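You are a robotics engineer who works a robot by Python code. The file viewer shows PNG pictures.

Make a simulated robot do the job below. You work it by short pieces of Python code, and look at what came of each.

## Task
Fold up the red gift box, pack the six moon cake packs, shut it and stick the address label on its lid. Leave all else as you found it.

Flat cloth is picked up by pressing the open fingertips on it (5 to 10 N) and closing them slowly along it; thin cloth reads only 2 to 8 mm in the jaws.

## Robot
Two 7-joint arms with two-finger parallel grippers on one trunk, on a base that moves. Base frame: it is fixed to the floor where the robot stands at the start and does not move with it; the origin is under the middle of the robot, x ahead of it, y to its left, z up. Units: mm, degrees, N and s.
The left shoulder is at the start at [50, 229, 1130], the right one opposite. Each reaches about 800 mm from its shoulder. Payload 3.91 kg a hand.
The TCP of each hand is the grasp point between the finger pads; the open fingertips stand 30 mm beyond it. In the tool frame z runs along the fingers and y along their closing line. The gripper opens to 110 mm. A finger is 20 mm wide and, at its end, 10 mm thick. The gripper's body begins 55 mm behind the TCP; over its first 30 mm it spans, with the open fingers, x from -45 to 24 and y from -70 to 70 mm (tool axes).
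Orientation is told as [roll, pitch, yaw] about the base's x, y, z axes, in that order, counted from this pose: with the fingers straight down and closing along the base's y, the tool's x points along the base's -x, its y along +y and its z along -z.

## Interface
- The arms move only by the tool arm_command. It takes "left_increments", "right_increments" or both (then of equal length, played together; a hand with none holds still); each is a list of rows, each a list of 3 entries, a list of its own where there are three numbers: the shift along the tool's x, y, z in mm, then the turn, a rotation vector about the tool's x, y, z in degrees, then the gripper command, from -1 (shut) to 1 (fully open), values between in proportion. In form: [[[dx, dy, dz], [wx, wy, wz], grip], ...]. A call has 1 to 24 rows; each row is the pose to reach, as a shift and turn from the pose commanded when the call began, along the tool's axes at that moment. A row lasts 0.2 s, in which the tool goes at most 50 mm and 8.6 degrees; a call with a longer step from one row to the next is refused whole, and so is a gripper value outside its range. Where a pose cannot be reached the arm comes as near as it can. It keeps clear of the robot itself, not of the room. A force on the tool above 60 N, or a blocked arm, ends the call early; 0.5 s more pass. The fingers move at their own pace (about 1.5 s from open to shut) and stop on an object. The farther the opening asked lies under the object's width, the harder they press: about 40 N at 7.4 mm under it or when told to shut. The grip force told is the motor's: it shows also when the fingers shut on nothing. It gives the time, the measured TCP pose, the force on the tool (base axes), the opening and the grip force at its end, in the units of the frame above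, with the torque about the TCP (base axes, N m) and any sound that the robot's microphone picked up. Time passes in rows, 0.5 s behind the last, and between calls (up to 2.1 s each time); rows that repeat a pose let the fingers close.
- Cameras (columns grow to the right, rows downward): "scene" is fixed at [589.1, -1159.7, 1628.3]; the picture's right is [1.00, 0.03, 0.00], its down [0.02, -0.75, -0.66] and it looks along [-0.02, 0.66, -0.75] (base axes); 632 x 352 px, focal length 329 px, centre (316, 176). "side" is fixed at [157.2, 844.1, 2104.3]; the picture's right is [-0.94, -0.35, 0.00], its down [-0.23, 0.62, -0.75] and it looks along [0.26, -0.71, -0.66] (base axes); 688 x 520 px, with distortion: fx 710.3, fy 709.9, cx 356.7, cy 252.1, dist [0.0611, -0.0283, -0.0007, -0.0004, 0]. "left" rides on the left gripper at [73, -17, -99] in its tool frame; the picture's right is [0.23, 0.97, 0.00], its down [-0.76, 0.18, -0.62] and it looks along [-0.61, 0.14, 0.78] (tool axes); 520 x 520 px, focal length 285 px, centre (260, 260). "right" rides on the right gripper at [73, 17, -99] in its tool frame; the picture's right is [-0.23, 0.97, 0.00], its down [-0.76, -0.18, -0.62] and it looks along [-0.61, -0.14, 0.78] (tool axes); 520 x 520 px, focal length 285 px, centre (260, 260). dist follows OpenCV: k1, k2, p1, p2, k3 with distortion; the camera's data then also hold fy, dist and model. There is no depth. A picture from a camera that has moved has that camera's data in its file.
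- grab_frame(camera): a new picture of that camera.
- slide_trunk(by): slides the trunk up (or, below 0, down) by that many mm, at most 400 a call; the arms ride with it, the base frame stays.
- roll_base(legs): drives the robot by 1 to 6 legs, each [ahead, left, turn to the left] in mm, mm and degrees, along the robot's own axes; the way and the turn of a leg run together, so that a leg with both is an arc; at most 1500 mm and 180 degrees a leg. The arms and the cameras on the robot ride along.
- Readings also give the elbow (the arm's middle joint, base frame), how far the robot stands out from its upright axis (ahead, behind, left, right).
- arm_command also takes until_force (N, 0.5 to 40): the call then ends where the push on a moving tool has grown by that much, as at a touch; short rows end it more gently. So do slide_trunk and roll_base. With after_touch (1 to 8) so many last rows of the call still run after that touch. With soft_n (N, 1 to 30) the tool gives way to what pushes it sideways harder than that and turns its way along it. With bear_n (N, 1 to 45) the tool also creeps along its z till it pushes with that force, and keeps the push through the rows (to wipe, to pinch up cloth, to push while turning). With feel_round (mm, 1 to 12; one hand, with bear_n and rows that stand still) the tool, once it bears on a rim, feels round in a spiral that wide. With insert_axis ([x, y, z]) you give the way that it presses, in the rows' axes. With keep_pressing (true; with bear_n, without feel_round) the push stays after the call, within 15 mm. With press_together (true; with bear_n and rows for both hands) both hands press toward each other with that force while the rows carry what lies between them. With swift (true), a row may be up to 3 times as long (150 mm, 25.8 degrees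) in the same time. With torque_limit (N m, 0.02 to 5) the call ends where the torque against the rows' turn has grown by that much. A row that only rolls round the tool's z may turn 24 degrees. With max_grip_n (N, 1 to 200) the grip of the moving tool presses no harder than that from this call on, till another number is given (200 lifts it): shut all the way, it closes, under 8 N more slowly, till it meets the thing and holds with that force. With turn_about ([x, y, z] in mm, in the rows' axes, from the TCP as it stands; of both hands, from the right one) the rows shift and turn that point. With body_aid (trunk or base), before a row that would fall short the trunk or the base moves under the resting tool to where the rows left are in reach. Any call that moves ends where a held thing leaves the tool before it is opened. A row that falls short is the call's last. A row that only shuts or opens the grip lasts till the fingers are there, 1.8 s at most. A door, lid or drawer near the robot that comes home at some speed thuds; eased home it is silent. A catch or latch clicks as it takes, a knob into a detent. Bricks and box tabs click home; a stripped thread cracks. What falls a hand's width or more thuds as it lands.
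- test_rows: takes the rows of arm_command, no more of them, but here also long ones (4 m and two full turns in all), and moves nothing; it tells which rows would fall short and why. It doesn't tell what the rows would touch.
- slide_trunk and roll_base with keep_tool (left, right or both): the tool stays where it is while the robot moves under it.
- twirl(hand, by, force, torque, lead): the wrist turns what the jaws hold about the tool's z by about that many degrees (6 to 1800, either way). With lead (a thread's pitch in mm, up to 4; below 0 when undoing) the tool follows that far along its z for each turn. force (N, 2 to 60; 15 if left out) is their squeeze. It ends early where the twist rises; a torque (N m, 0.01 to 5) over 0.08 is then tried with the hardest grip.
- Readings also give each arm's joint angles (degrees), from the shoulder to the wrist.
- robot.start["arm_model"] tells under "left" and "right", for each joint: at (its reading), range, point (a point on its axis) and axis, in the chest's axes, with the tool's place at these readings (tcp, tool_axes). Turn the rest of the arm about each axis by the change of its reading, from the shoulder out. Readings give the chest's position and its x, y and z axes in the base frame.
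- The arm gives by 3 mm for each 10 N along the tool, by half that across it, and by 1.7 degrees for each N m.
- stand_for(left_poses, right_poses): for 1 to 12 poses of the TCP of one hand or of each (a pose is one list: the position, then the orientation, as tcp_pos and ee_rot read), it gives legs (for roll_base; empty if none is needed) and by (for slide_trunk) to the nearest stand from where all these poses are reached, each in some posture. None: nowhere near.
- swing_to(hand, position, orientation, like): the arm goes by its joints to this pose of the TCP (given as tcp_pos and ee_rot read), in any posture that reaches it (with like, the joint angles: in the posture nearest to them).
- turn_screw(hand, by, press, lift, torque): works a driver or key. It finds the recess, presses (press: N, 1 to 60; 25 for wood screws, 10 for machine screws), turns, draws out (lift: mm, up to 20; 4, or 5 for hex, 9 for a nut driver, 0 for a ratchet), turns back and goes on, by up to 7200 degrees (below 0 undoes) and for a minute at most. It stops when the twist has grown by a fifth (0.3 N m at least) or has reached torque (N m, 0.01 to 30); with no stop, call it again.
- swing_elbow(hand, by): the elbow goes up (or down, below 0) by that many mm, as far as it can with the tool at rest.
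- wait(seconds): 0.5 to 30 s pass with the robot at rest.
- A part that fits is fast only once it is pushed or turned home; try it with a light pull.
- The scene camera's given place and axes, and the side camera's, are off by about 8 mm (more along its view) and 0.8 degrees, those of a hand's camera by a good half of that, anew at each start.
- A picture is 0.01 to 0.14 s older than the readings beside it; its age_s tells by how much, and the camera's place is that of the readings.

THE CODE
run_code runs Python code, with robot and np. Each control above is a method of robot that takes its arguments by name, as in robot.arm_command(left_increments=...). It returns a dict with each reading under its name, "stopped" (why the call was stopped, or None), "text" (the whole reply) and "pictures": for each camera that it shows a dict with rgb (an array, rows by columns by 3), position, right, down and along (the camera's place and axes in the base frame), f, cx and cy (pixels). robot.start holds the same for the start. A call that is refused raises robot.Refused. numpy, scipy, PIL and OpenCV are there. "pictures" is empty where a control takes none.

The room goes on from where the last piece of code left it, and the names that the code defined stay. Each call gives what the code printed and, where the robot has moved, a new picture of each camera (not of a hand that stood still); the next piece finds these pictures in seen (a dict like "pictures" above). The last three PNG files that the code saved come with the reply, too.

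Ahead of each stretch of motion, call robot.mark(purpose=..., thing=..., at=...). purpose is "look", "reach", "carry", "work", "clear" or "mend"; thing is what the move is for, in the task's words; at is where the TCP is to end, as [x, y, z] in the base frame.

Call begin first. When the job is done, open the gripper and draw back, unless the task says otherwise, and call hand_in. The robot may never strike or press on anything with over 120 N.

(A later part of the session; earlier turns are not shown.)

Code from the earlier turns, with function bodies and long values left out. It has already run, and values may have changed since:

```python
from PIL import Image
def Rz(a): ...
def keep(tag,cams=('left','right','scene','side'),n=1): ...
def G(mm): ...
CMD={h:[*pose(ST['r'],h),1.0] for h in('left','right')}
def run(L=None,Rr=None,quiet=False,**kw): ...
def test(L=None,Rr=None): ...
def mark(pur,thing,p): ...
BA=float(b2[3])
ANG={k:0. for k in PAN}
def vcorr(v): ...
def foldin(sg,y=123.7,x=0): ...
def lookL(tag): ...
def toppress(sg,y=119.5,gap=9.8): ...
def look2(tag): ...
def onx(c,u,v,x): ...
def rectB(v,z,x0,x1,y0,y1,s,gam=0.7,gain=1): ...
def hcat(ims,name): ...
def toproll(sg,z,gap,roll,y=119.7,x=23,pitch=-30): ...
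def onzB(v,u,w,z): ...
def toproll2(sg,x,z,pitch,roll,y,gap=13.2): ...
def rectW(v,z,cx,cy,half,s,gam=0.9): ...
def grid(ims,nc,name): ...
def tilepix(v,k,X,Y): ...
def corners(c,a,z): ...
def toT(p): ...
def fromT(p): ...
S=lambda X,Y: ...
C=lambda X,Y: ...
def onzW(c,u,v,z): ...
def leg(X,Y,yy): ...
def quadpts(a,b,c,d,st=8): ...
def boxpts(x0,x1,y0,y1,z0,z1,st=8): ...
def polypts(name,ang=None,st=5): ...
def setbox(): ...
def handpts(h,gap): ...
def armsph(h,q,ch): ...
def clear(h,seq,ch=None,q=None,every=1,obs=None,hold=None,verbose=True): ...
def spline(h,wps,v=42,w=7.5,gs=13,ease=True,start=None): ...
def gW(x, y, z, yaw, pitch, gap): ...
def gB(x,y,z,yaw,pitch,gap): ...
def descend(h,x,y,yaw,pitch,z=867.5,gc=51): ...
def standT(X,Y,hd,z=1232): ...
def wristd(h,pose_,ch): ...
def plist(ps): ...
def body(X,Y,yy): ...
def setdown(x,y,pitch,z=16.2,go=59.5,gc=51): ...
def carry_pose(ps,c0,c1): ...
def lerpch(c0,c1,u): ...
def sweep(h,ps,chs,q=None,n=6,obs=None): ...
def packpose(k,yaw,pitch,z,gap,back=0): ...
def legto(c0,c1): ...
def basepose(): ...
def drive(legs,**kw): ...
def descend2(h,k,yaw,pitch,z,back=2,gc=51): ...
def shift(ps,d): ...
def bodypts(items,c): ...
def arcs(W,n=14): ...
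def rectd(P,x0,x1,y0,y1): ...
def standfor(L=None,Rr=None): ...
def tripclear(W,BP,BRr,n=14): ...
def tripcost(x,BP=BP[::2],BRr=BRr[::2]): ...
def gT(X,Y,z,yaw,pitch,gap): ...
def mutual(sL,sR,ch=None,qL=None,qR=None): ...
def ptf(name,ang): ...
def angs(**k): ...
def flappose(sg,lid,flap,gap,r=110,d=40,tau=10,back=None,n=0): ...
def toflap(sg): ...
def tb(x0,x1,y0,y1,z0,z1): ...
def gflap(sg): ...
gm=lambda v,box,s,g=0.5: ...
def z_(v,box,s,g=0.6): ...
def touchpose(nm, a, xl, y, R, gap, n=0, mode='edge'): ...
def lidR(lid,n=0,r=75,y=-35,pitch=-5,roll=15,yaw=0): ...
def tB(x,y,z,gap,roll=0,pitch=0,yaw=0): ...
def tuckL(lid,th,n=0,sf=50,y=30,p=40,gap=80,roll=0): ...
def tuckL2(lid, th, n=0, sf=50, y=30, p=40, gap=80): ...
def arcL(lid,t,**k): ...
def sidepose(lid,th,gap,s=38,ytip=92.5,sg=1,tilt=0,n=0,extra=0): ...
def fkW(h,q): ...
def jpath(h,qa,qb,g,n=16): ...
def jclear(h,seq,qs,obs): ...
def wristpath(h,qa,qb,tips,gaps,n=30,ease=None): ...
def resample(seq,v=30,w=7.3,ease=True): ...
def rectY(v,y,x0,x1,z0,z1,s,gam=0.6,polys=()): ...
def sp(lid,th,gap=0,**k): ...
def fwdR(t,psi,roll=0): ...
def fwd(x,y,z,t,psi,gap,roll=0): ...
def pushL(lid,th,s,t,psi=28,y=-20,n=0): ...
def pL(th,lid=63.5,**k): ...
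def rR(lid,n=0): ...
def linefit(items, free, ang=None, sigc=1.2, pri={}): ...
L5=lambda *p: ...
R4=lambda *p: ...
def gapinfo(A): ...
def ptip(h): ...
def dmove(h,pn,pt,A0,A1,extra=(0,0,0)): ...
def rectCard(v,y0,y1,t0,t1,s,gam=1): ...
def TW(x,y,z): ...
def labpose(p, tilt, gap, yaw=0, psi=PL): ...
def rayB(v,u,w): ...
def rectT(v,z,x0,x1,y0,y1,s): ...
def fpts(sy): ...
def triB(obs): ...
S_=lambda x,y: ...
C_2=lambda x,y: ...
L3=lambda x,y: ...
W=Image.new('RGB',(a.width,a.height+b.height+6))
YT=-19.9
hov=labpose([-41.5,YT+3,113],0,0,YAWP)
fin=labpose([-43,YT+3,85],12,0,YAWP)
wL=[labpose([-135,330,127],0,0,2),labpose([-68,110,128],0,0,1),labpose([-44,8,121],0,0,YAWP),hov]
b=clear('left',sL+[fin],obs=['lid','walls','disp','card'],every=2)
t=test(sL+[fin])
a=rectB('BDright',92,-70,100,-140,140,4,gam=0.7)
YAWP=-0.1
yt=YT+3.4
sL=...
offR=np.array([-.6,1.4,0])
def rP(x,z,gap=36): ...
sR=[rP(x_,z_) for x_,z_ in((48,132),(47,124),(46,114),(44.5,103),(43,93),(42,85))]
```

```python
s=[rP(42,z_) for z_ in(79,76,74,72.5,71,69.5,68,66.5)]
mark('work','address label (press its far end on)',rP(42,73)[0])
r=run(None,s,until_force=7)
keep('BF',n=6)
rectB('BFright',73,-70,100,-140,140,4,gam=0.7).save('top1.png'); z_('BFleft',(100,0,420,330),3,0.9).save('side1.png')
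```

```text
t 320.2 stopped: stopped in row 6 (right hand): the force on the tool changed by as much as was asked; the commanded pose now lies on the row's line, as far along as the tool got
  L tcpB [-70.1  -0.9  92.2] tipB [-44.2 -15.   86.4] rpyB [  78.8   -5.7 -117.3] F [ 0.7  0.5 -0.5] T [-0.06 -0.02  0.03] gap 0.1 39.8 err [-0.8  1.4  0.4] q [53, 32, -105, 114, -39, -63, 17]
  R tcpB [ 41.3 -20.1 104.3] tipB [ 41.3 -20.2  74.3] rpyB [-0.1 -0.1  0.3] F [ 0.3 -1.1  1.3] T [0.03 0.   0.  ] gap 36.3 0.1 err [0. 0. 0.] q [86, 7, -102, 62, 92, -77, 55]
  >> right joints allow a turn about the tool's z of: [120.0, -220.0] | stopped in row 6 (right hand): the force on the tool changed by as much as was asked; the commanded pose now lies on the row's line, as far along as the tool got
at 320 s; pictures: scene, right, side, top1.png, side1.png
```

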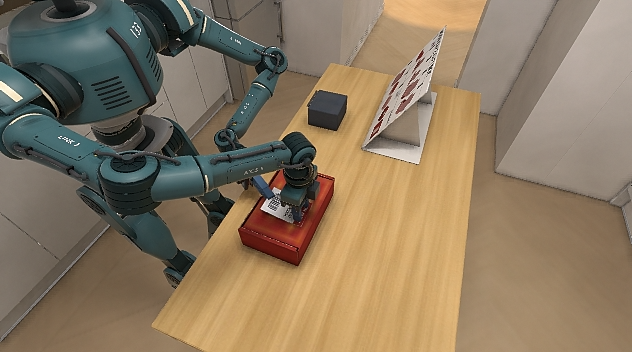

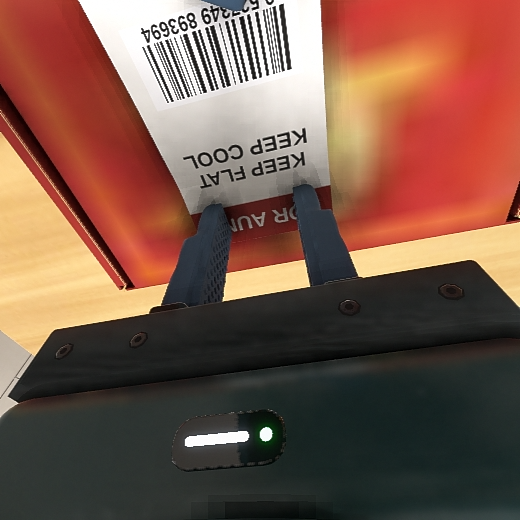

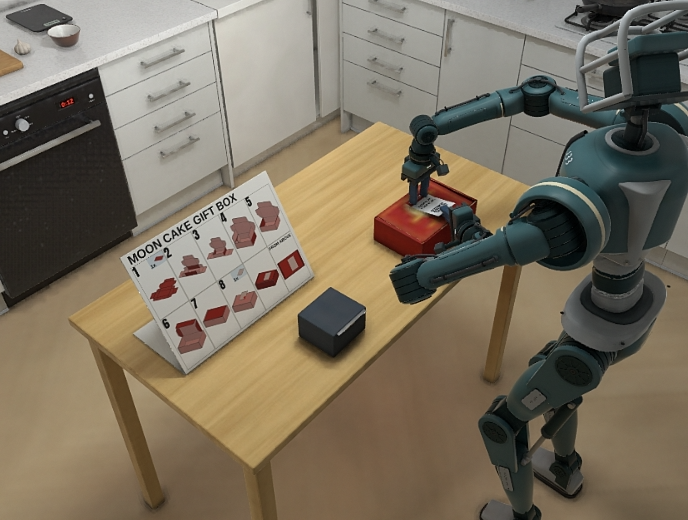

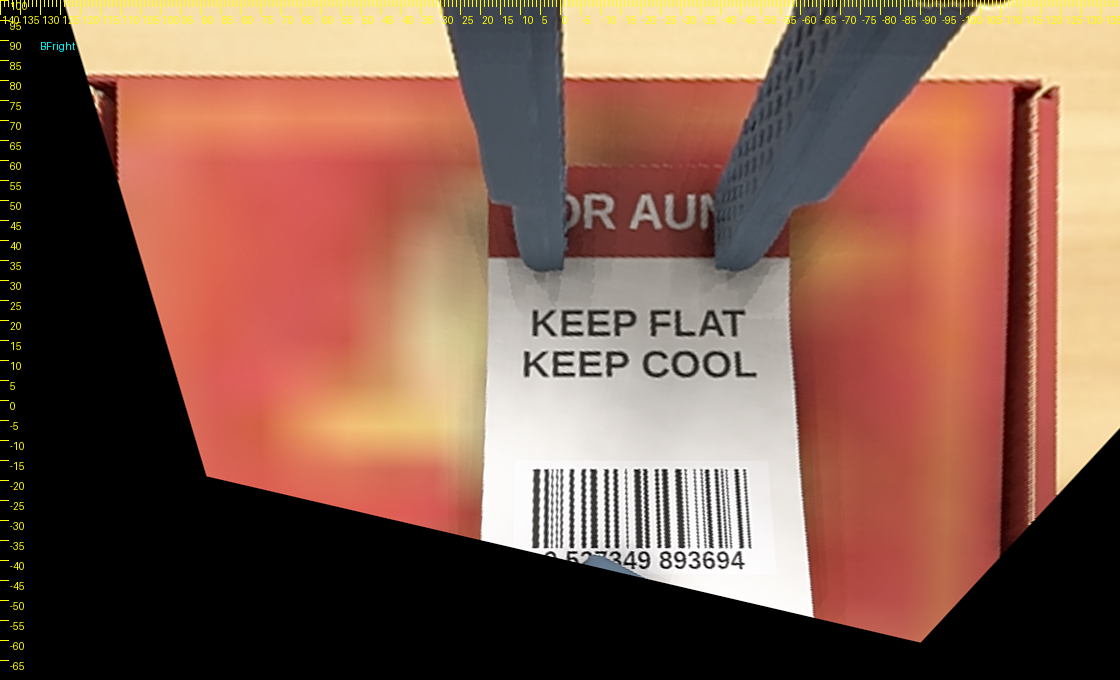

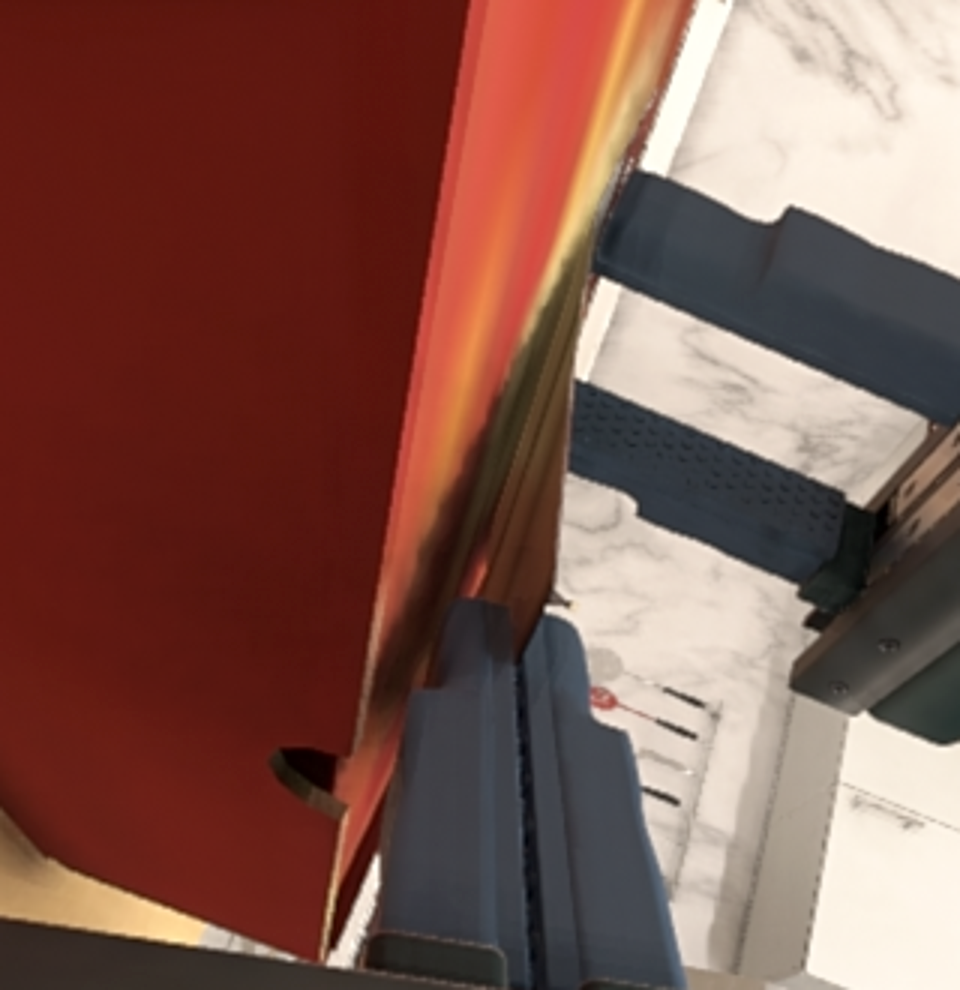

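```python
hold=shift(tuple(CMD['right']),(0,0,-2.3))
o1=labpose([-43.4,yt,87.5],12,0,YAWP); o2=labpose([-43.6,yt,89.5],12,9,YAWP)
stop=fwd(-92,-24,50,22,28,9)
wL=[labpose([-66,yt+2,92],12,9,YAWP),labpose([-93,yt+2,90],14,9,YAWP),fwd(-103,-18,70,19,28,9),stop]
sL=[(o1[0],o1[1],G(5)),o2]+spline('left',wL,v=18,w=4,start=o2)
b=clear('left',sL,obs=['lid','walls'])
mutual([stop]*3,[rP(x_,73) for x_ in(42,0,-46)],qL=b[2][-1])
t=test(sL); assert 'every row' in t['text']
mark('work','address label (hold its far end down)',hold[0])
r=run(None,[hold],quiet=True); print(r['right_force'])
mark('clear','address label (let go of its near end)',stop[0])
r=run(sL)
keep('BG',n=6)
rectB('BGright',73,-70,100,-140,140,4,gam=0.7).save('top1.png'); z_('BGleft',(100,0,420,330),3,0.7).save('side1.png'); z_('BGside',(365,165,490,275),8,0.7).save('side2.png')
```

```text
0 [-43. -17.  88.] 5 [  53.   32. -105.  114.  -40.  -62.   17.] 0.0 {'lid': 2, 'walls': 5}
1 [-44. -17.  90.] 9 [  53.   32. -105.  114.  -40.  -63.   17.] 0.0 {'lid': 3, 'walls': 5}
2 [-53. -15.  91.] 9 [  53.   32. -105.  116.  -40.  -64.   16.] 0.0 {'lid': 4, 'walls': 4}
3 [-69. -14.  92.] 9 [  52.   33. -106.  119.  -41.  -66.   15.] 0.0 {'lid': 6, 'walls': 7}
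4 [-86. -14.  91.] 9 [  50.   33. -107.  121.  -42.  -68.   14.] 0.0 {'lid': 10, 'walls': 7}
5 [-97. -16.  87.] 9 [  50.   32. -107.  122.  -39.  -70.   11.] 0.0 {'lid': 21, 'walls': 16}
6 [-101.  -17.   81.] 9 [  51.   32. -108.  123.  -36.  -71.    8.] 0.0 {'lid': 23, 'walls': 17}
7 [-103.  -18.   71.] 9 [  51.   31. -109.  122.  -33.  -72.    5.] 0.0 {'lid': 22, 'walls': 17}
8 [-97. -22.  57.] 9 [  52.   30. -108.  120.  -30.  -70.    5.] 0.0 {'lid': 12, 'walls': 7}
9 [-92. -24.  50.] 9 [  52.   29. -108.  118.  -29.  -69.    5.] 0.0 {'lid': 8, 'walls': 2, 'table': 23}
left min {'lid': (2, 0), 'walls': (2, 9), 'walls_arm': (69, 1), 'table': (23, 9), 'table_arm': (68, 9)} ikerr 0
mutual [88, 59, 33]
every row is in reach
[-1.5, -0.9, 5.2]
t 323.0 stopped: None
  L tcpB [-117.3  -10.5   61. ] tipB [-92.8 -23.5  49.7] rpyB [  67.8   -0.3 -117.9] F [-0.5  0.4 -0.1] T [ 0.   -0.01  0.  ] gap 8.2 0.0 err [-0.8  0.5 -0.2] q [51, 29, -107, 118, -29, -69, 4]
  R tcpB [ 41.2 -20.1 104.2] tipB [ 41.3 -20.1  74.2] rpyB [-0.1 -0.3  0.2] F [-0.4 -0.7  6.6] T [-0.02 -0.01 -0.03] gap 36.2 0.2 err [-0.1  0.1  2.2] q [86, 7, -102, 62, 92, -77, 55]
  >> left joints allow a turn about the tool's z of: [220.0, -200.0]
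at 323 s; pictures: scene, left, side, top1.png, side1.png, side2.png
```

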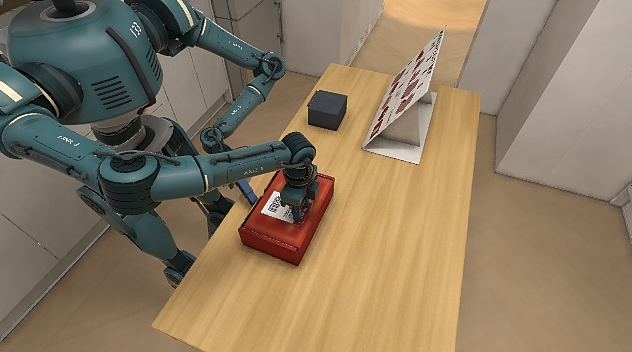

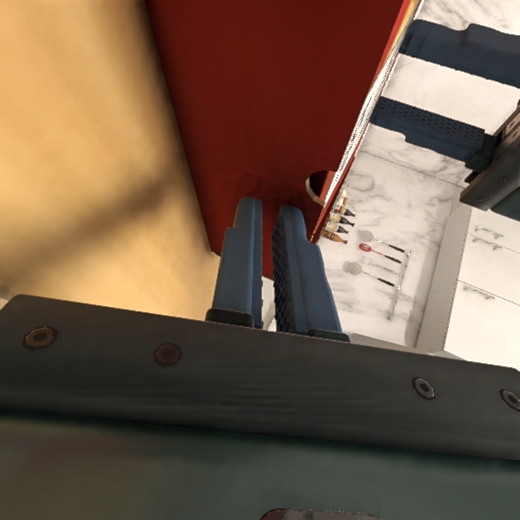

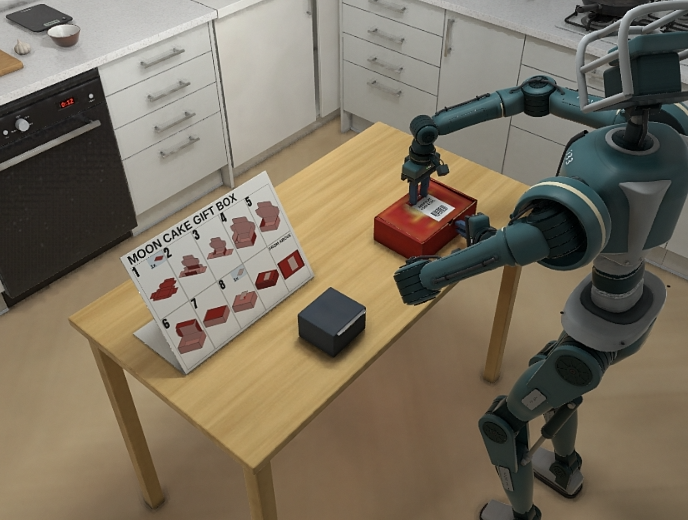

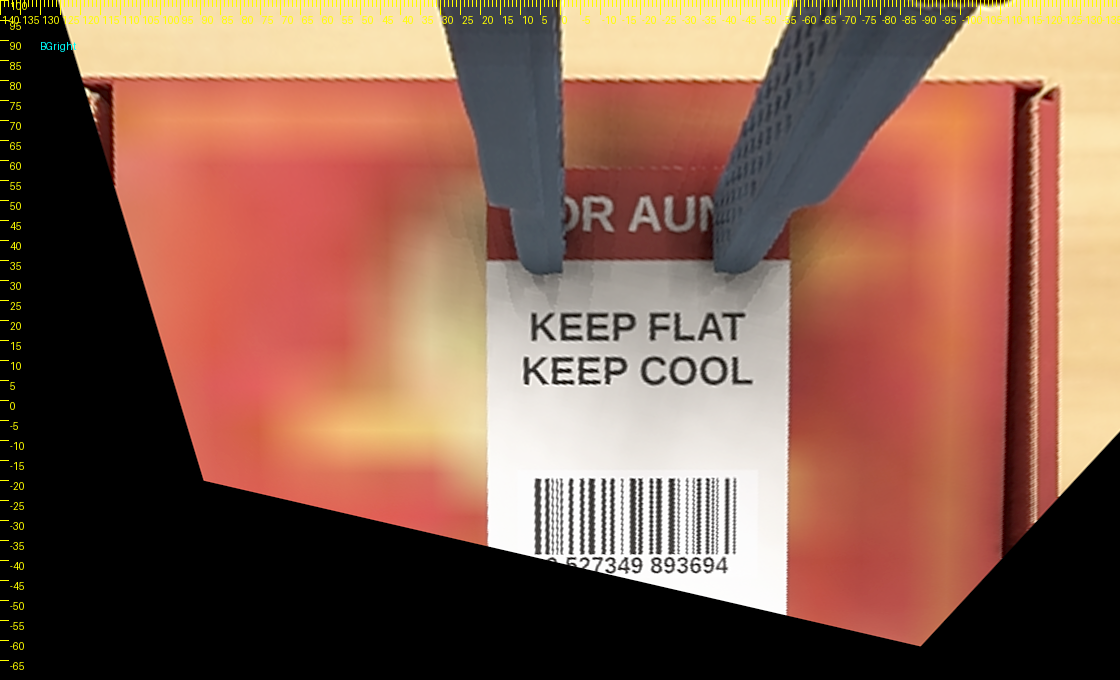

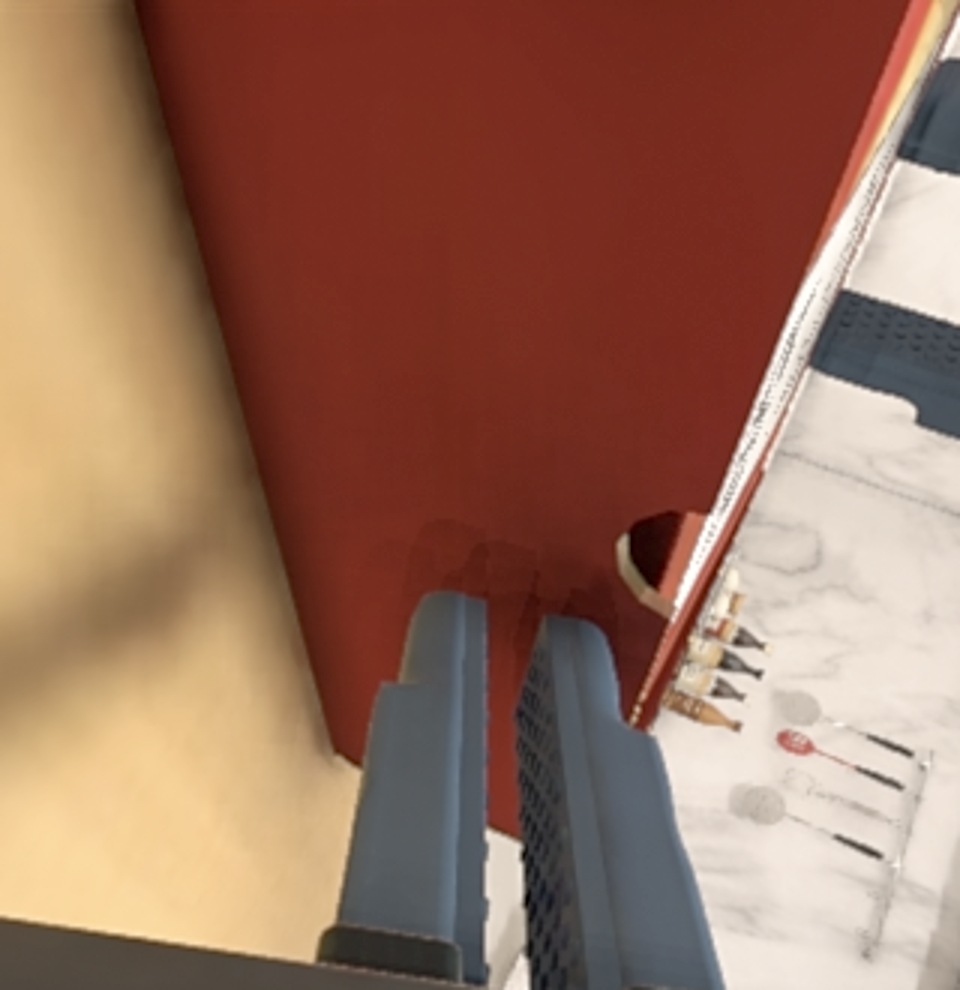

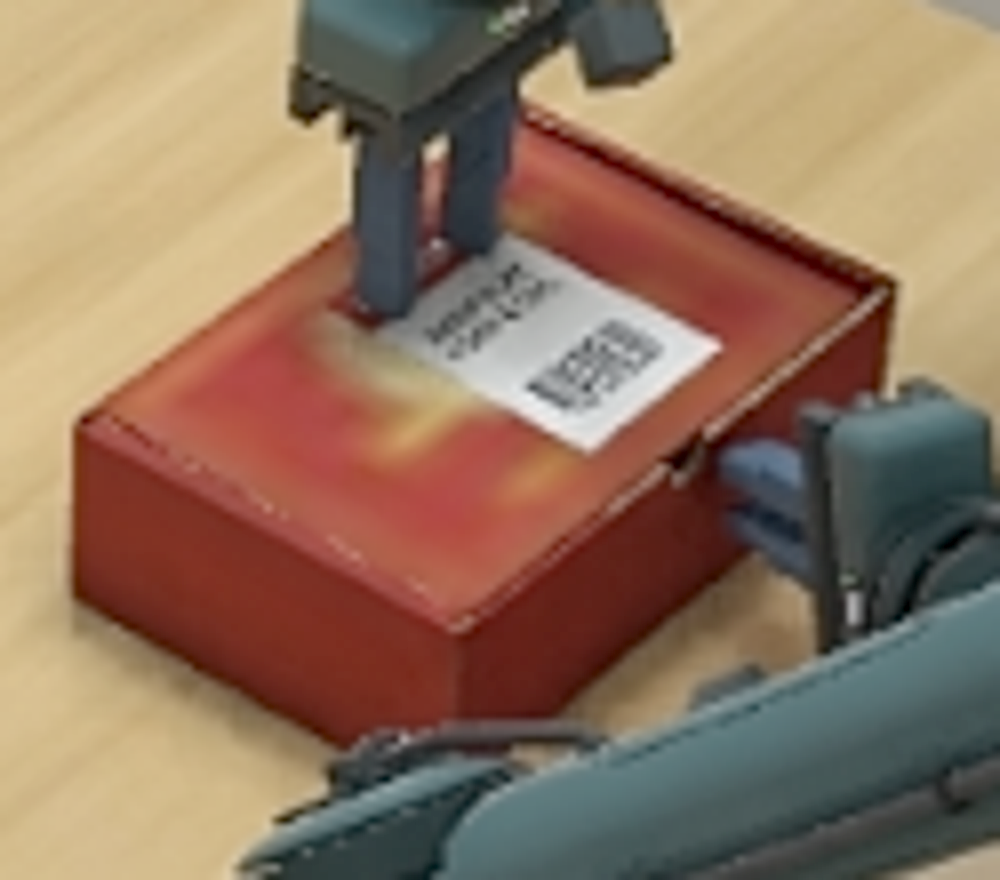

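```python
c0=tuple(CMD['right'])
s=[shift(c0,Rz(BA)@np.array([-d,0,-0.025*d])) for d in(3,8,14)]
mark('work','address label (smooth it down)',shift(c0,Rz(BA)@np.array([-85,0,0]))[0])
r=run(None,s,bear_n=6)
keep('BH',n=6)
rectB('BHright',73,-80,100,-140,140,4,gam=0.7).save('top1.png')
```

```text
t 324.0 stopped: None
  L tcpB [-117.4  -10.3   61.1] tipB [-92.9 -23.4  49.8] rpyB [  67.8   -0.2 -118. ] F [-0.  -0.4  0.4] T [-0.02 -0.01  0.01] gap 8.2 0.3 err [-0.8  0.7 -0.1] q [51, 29, -107, 118, -29, -69, 4]
  R tcpB [ 28.3 -18.  103.8] tipB [ 28.7 -18.   73.8] rpyB [-0.  -0.7 -0. ] F [ 2.4 -0.5  5.4] T [-0.02 -0.16  0.03] gap 36.3 0.1 err [ 0.6 -0.1  2.3] q [86, 8, -102, 67, 91, -76, 59]
  >> right joints allow a turn about the tool's z of: [110.0, -230.0]
at 324 s; pictures: scene, right, side, top1.png
```

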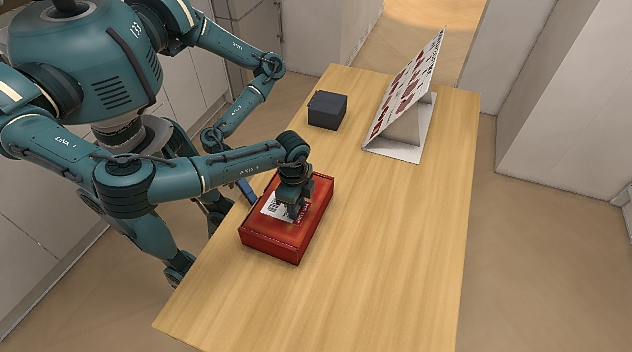

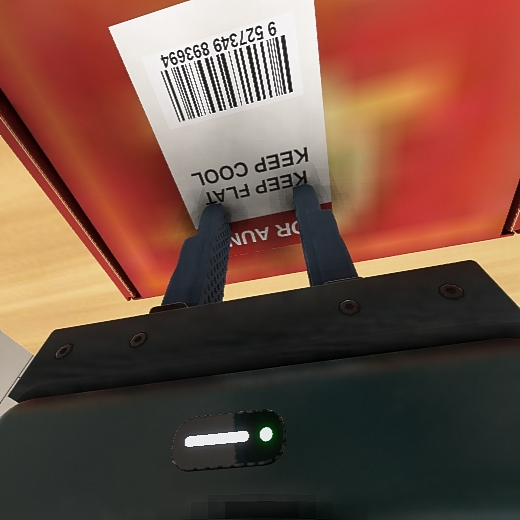

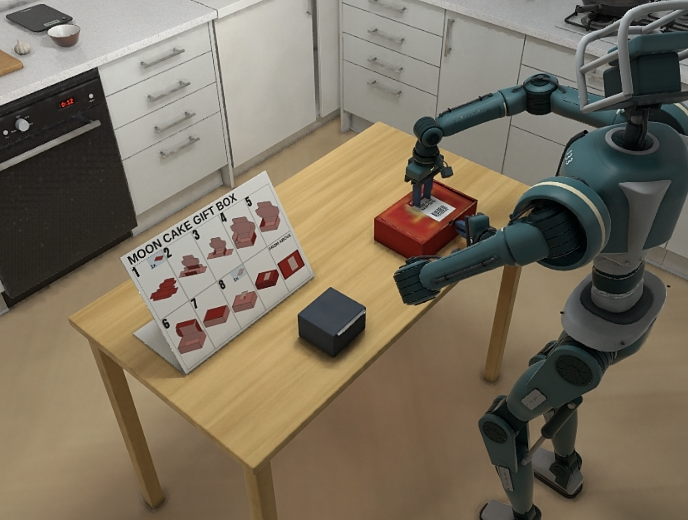

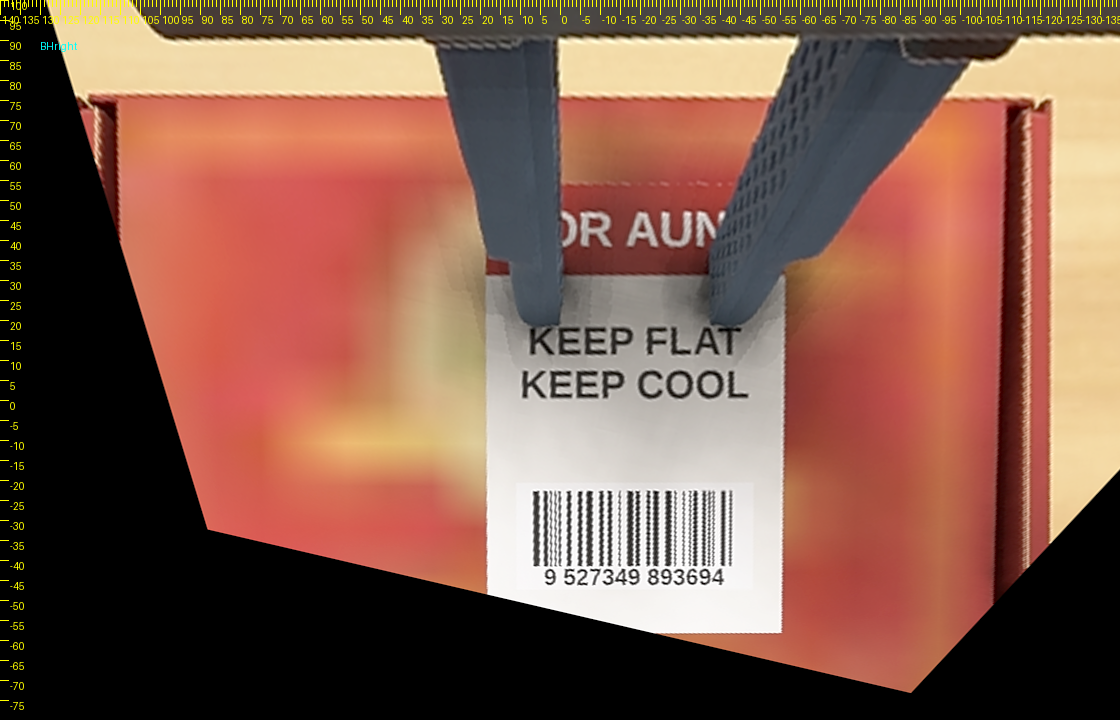

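```python
c0=tuple(CMD['right']); print(ptip('right').round(1))
ds=[4,11,19,27,35,43,51,59,66,72,75]
s=[shift(c0,Rz(BA)@np.array([-d,0,-0.025*d])) for d in ds]
mutual([CMD['left']],s[-2:])
mark('work','address label (smooth it down)',s[-1][0])
r=run(None,s,bear_n=7)
keep('BI',n=6)
rectB('BIright',73,-100,85,-140,140,4,gam=0.7).save('top1.png'); z_('BIside',(365,165,490,275),8,0.7).save('side2.png')
```

```text
[ 27.9 -17.8  71.5]
mutual [34, 32]
t 326.7 stopped: None
  L tcpB [-118.    -9.    60.8] tipB [-93.5 -22.1  49.5] rpyB [  67.9   -0.2 -118. ] F [-3.5 -0.4  0.8] T [-0.05 -0.02 -0.01] gap 8.1 0.0 err [-1.4  1.9 -0.4] q [51, 29, -107, 118, -29, -69, 4]
  R tcpB [-46.6 -19.4 102.2] tipB [-46.3 -19.4  72.2] rpyB [-0.1 -0.5 -0.1] F [3.3 0.1 5.3] T [ 0.15 -0.17 -0.04] gap 36.2 0.0 err [0.8 0.  2.2] q [87, 15, -103, 88, 87, -76, 74]
  >> right joints allow a turn about the tool's z of: [100.0, -240.0]
at 327 s; pictures: scene, right, side, top1.png, side2.png
```

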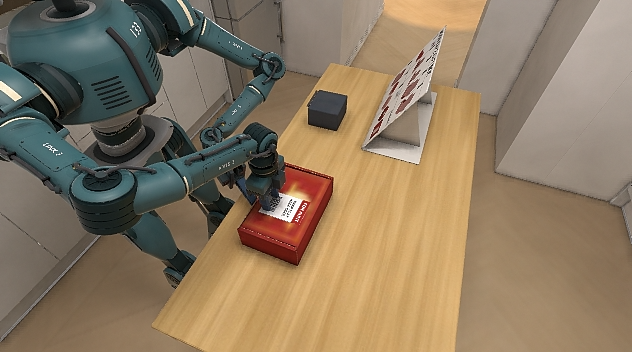

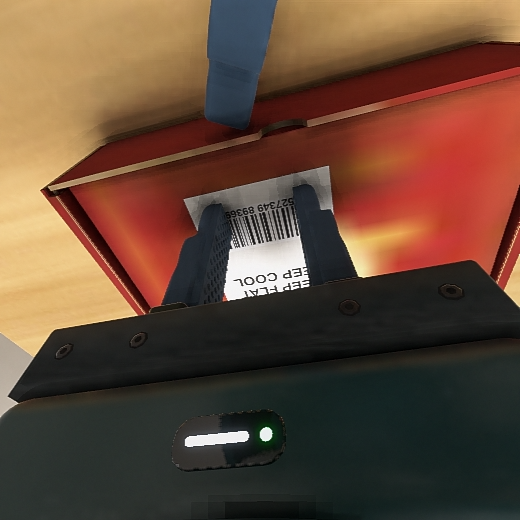

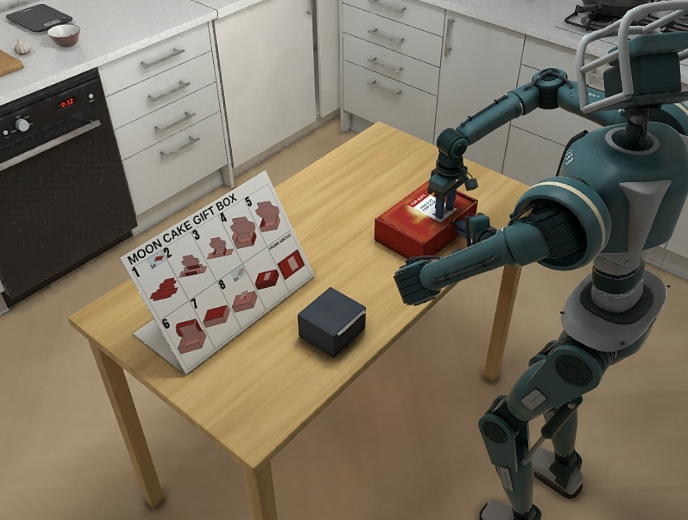

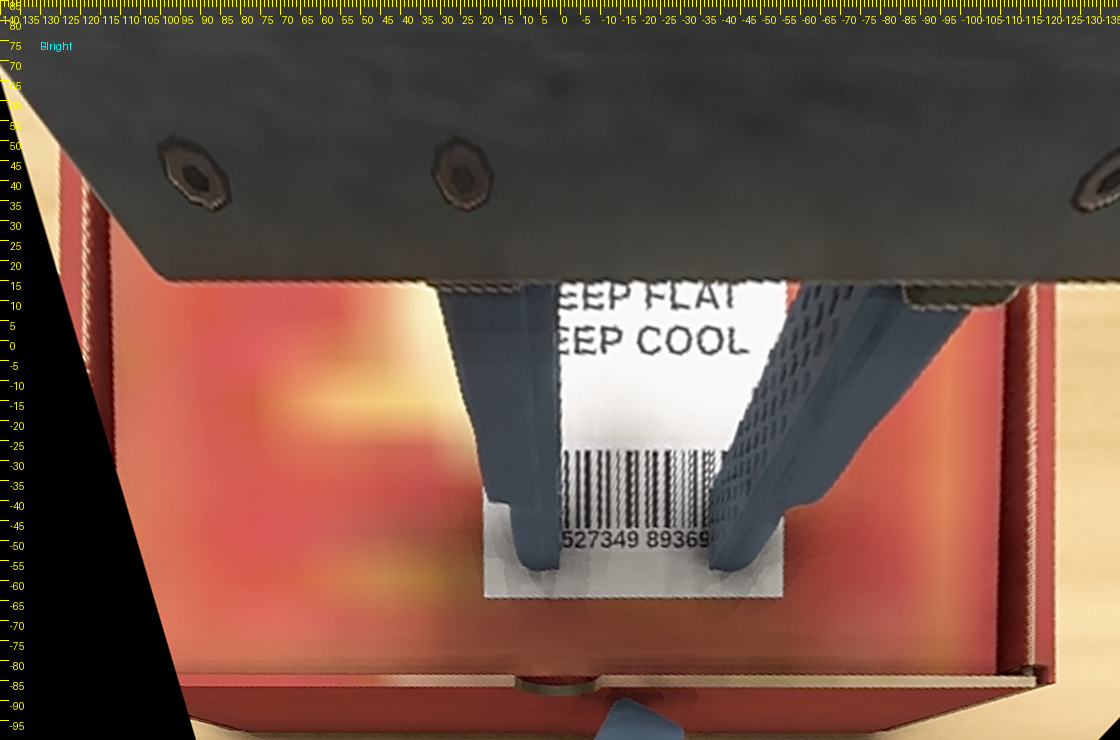

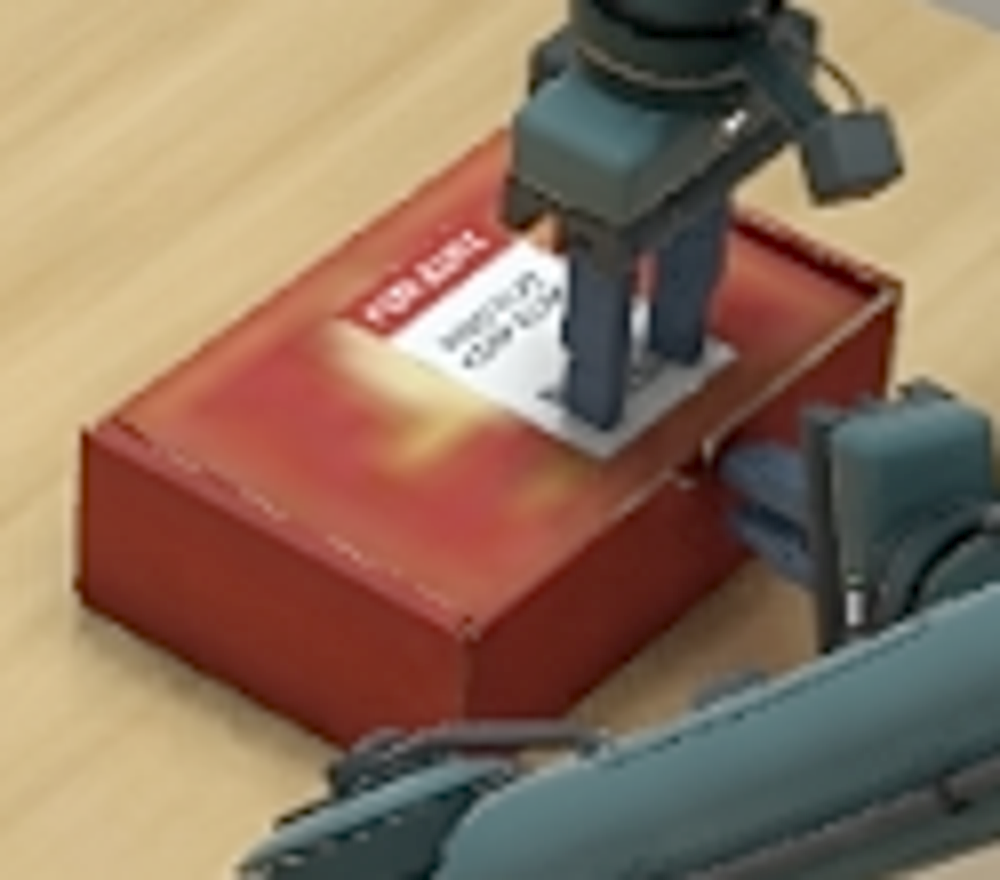

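```python
def rQ(x,z,gap): return tB(x,-17.6,z,gap)
s=spline('right',[rQ(-42,83,32),rQ(0,90,10),rQ(34,84,0),rQ(38,75.5,0)],v=22,w=4)
mark('reach','address label (middle strip)',s[-1][0])
r=run(None,s,quiet=True); assert not r['stopped']
c0=tuple(CMD['right'])
ds=[0,0,0,4,11,19,27,35,43,51,59,67,75,83,88,90]
s=[shift(c0,Rz(BA)@np.array([-d,0,-4.5*min(1,(i+1)/2)-0.025*d])) for i,d in enumerate(ds)]
mutual([CMD['left']],s[-2:])
mark('work','address label (smooth its middle down)',s[-1][0])
r=run(None,s,bear_n=11)
keep('BJ',n=6)
rectB('BJright',73,-100,85,-140,140,4,gam=0.7).save('top1.png'); z_('BJside',(365,165,490,275),8,0.7).save('side2.png')
```

```text
mutual [23, 21]
t 332.0 stopped: None
  L tcpB [-118.8   -9.    61.5] tipB [-94.3 -22.1  50.2] rpyB [  67.8   -0.1 -118. ] F [-3.  -0.5  0.3] T [ 0.    0.   -0.03] gap 8.1 0.1 err [-2.3  1.9  0.3] q [51, 29, -107, 118, -29, -69, 4]
  R tcpB [-48.  -16.9 101.8] tipB [-47.5 -16.7  71.8] rpyB [ 0.3 -0.8  0.1] F [ 7.7 -0.3 11.8] T [-0.02 -0.46 -0.01] gap 0.2 31.2 err [ 1.9 -0.1  4.9] q [84, 15, -100, 89, 84, -78, 74]
  >> right joints allow a turn about the tool's z of: [100.0, -240.0]
at 332 s; pictures: scene, right, side, top1.png, side2.png
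```

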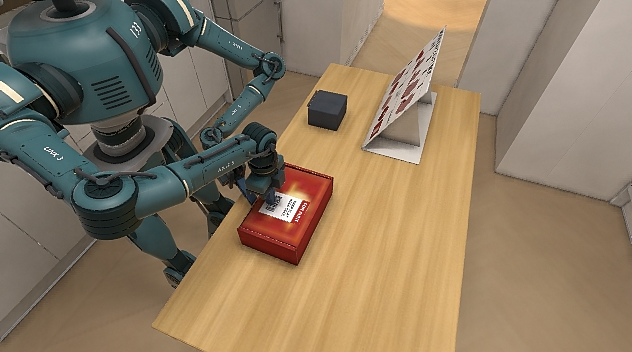

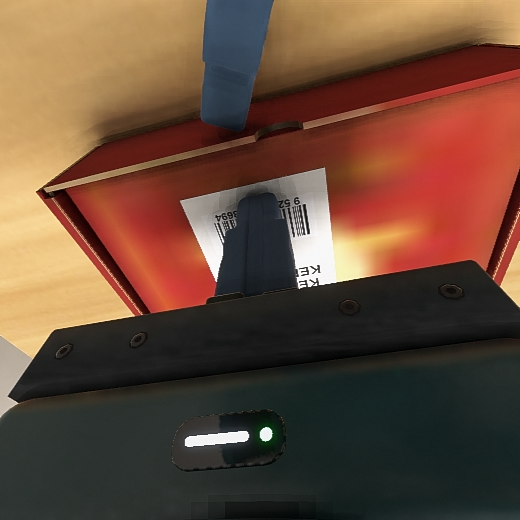

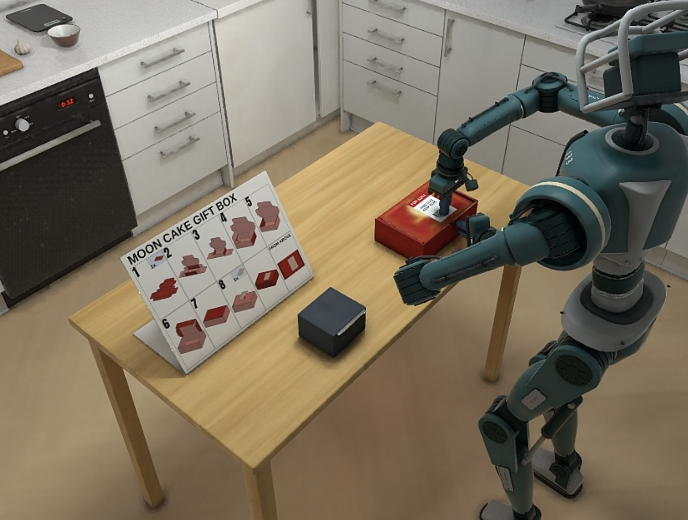

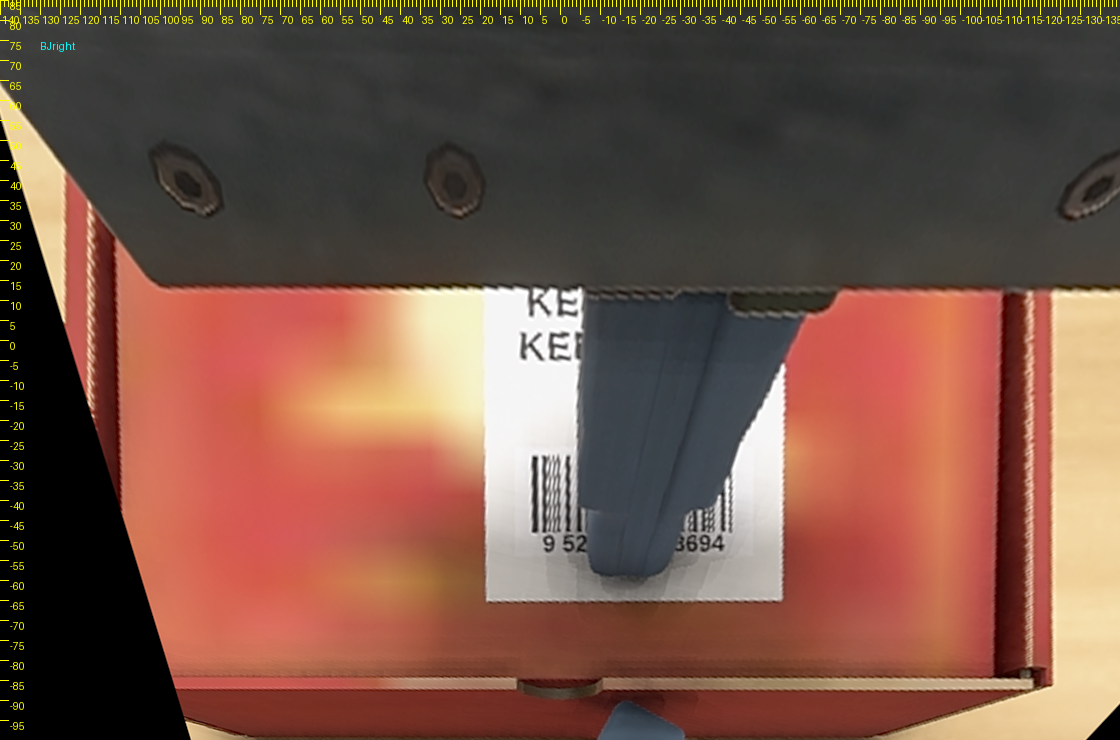

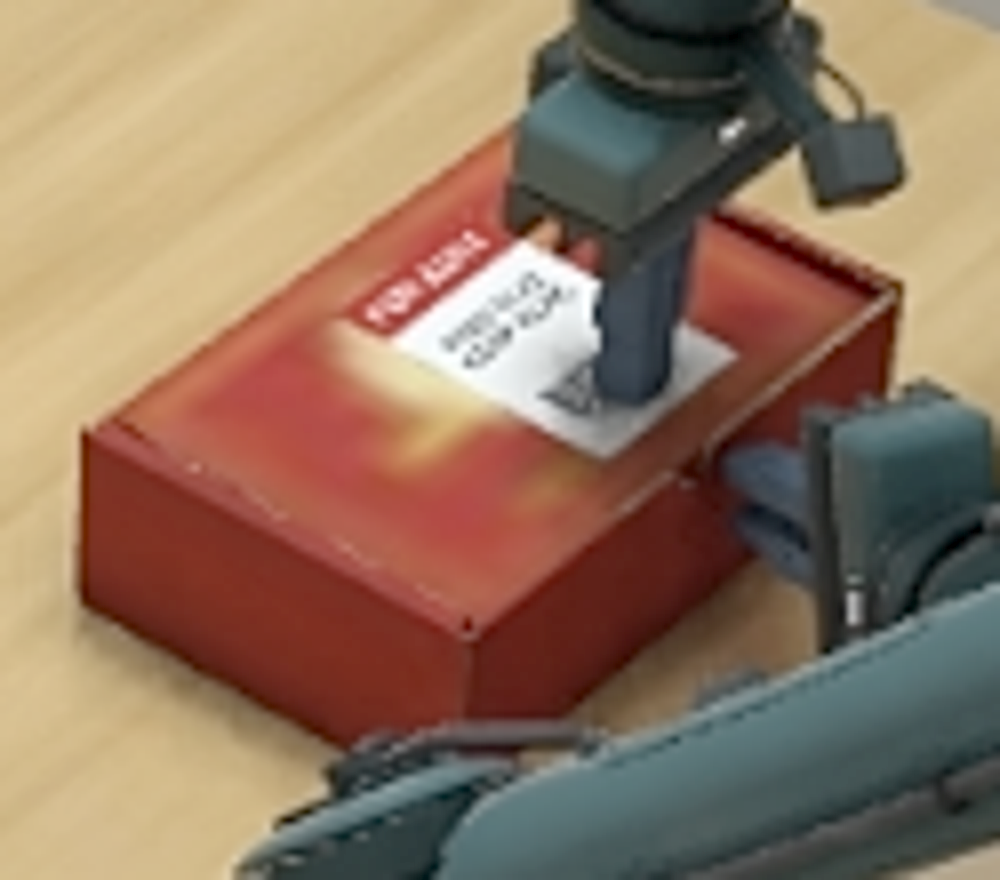

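```python
wR=[tB(-46,-18,92,0),tB(-30,-50,160,45,roll=6,pitch=-4),tB(-15,-95,225,100,roll=14,pitch=-8)]
wL=[fwd(-112,-12,62,22,28,10),fwd(-145,70,110,22,30,45),fwd(-165,185,165,24,34,100)]
sR=spline('right',wR,v=26,w=5); sL=spline('left',wL,v=30,w=5)
print(len(sR),len(sL))
print(clear('left',sL,obs=['lid','walls','disp','card'],verbose=False)[:2]); print(clear('right',sR,obs=['walls'],verbose=False)[:2]); mutual(sL,sR)
t=test(sL,sR); assert 'every row' in t['text']
mark('clear','gift box',sR[-1][0])
r=run(sL,sR)
keep('BK',n=8)
rectB('BKright',73,-110,100,-145,145,4,gam=0.7).save('top1.png'); z_('BKside',(365,165,490,275),8,0.7).save('side2.png'); z_('BKscene',(215,150,355,280),7,0.7).save('side1.png')
```

```text
10 10
({'lid': (22, 0), 'lid_arm': (130, 0), 'walls': (16, 0), 'walls_arm': (124, 0), 'disp': (141, 9), 'disp_arm': (90, 0), 'card': (325, 9), 'card_arm': (318, 0), 'table': (30, 0), 'table_arm': (79, 0)}, 31.6)
({'walls': (25, 0), 'walls_arm': (132, 0), 'table': (84, 0), 'table_arm': (204, 0)}, 0)
mutual [41, 61, 82, 103, 125, 150, 174, 199, 223, 236]
left hand would fall short: row 6, 7, 8, 9, 10 (row 6: joint 4 at its end (1 is at the shoulder); short by 16.0 mm and 0.0 degrees; the last pose is in reach with the trunk moved by -350.0 mm; with body_aid the robot looks for a place from which the rows are in reach)
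Traceback (most recent call last):
  File "code197", line 6, in <module>
    t=test(sL,sR); assert 'every row' in t['text']
                          ^^^^^^^^^^^^^^^^^^^^^^^^
AssertionError
at 332 s; pictures: scene, side
```

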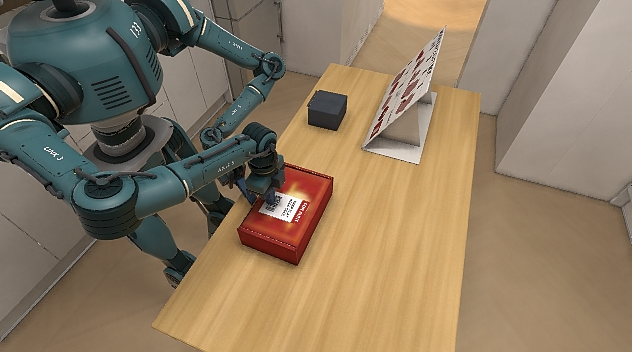

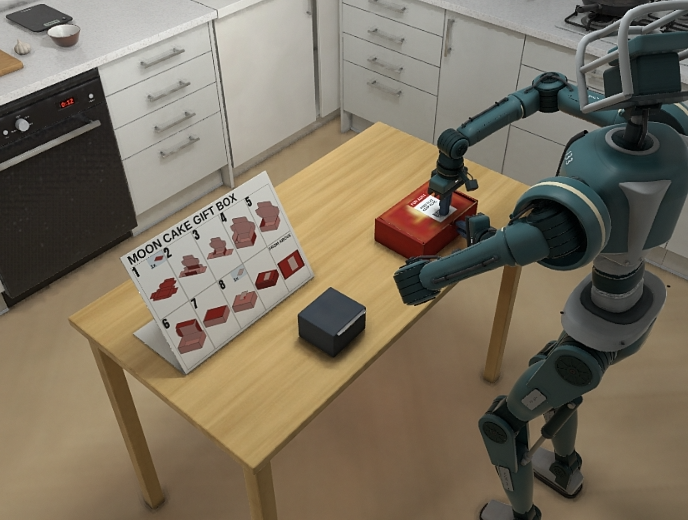

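```python
wL=[fwd(-112,-12,60,21,28,10),fwd(-135,85,92,17,33,45),fwd(-140,215,135,14,40,100)]
sL=spline('left',wL,v=32,w=5)
print(clear('left',sL,obs=['lid','walls','disp','card'],verbose=False)[:2]); mutual(sL,sR)
t=test(sL,sR); assert 'every row' in t['text']
mark('clear','gift box',sR[-1][0])
r=run(sL,sR)
keep('BK',n=8)
rectB('BKright',73,-110,100,-145,145,4,gam=0.7).save('top1.png'); z_('BKside',(365,165,490,275),8,0.7).save('side2.png'); z_('BKscene',(215,150,355,280),7,0.7).save('side1.png')
```

```text
({'lid': (23, 0), 'lid_arm': (130, 0), 'walls': (17, 0), 'walls_arm': (125, 0), 'disp': (69, 9), 'disp_arm': (90, 0), 'card': (274, 9), 'card_arm': (321, 0), 'table': (28, 0), 'table_arm': (74, 0)}, 0)
mutual [42, 64, 87, 110, 135, 163, 191, 220, 248, 262]
every row is in reach
t 334.4 stopped: None
  L tcpB [-163.9  233.9  142.9] tipB [-141.6  215.2  135.5] rpyB [  75.7   -0.1 -129.9] F [ 0.7 -0.3  0. ] T [-0.01 -0.    0.02] gap 99.7 0.0 err [-1.6  0.2  0.6] q [58, 92, -111, 134, -95, -26, 60]
  R tcpB [ -20.6 -101.6  252.7] tipB [-16.8 -94.6 223.8] rpyB [13.5 -7.7  0.3] F [ 0.2 -0.7 -0.2] T [-0.02 -0.02  0.03] gap 100.2 0.0 err [-1.6  0.7 -1.1] q [95, 38, -87, 102, 94, -79, 63]
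  >> left joints allow a turn about the tool's z of: [230.0, -110.0] | right joints allow a turn about the tool's z of: [110.0, -230.0]
at 334 s; pictures: scene, right, left, side, top1.png, side2.png, side1.png
```

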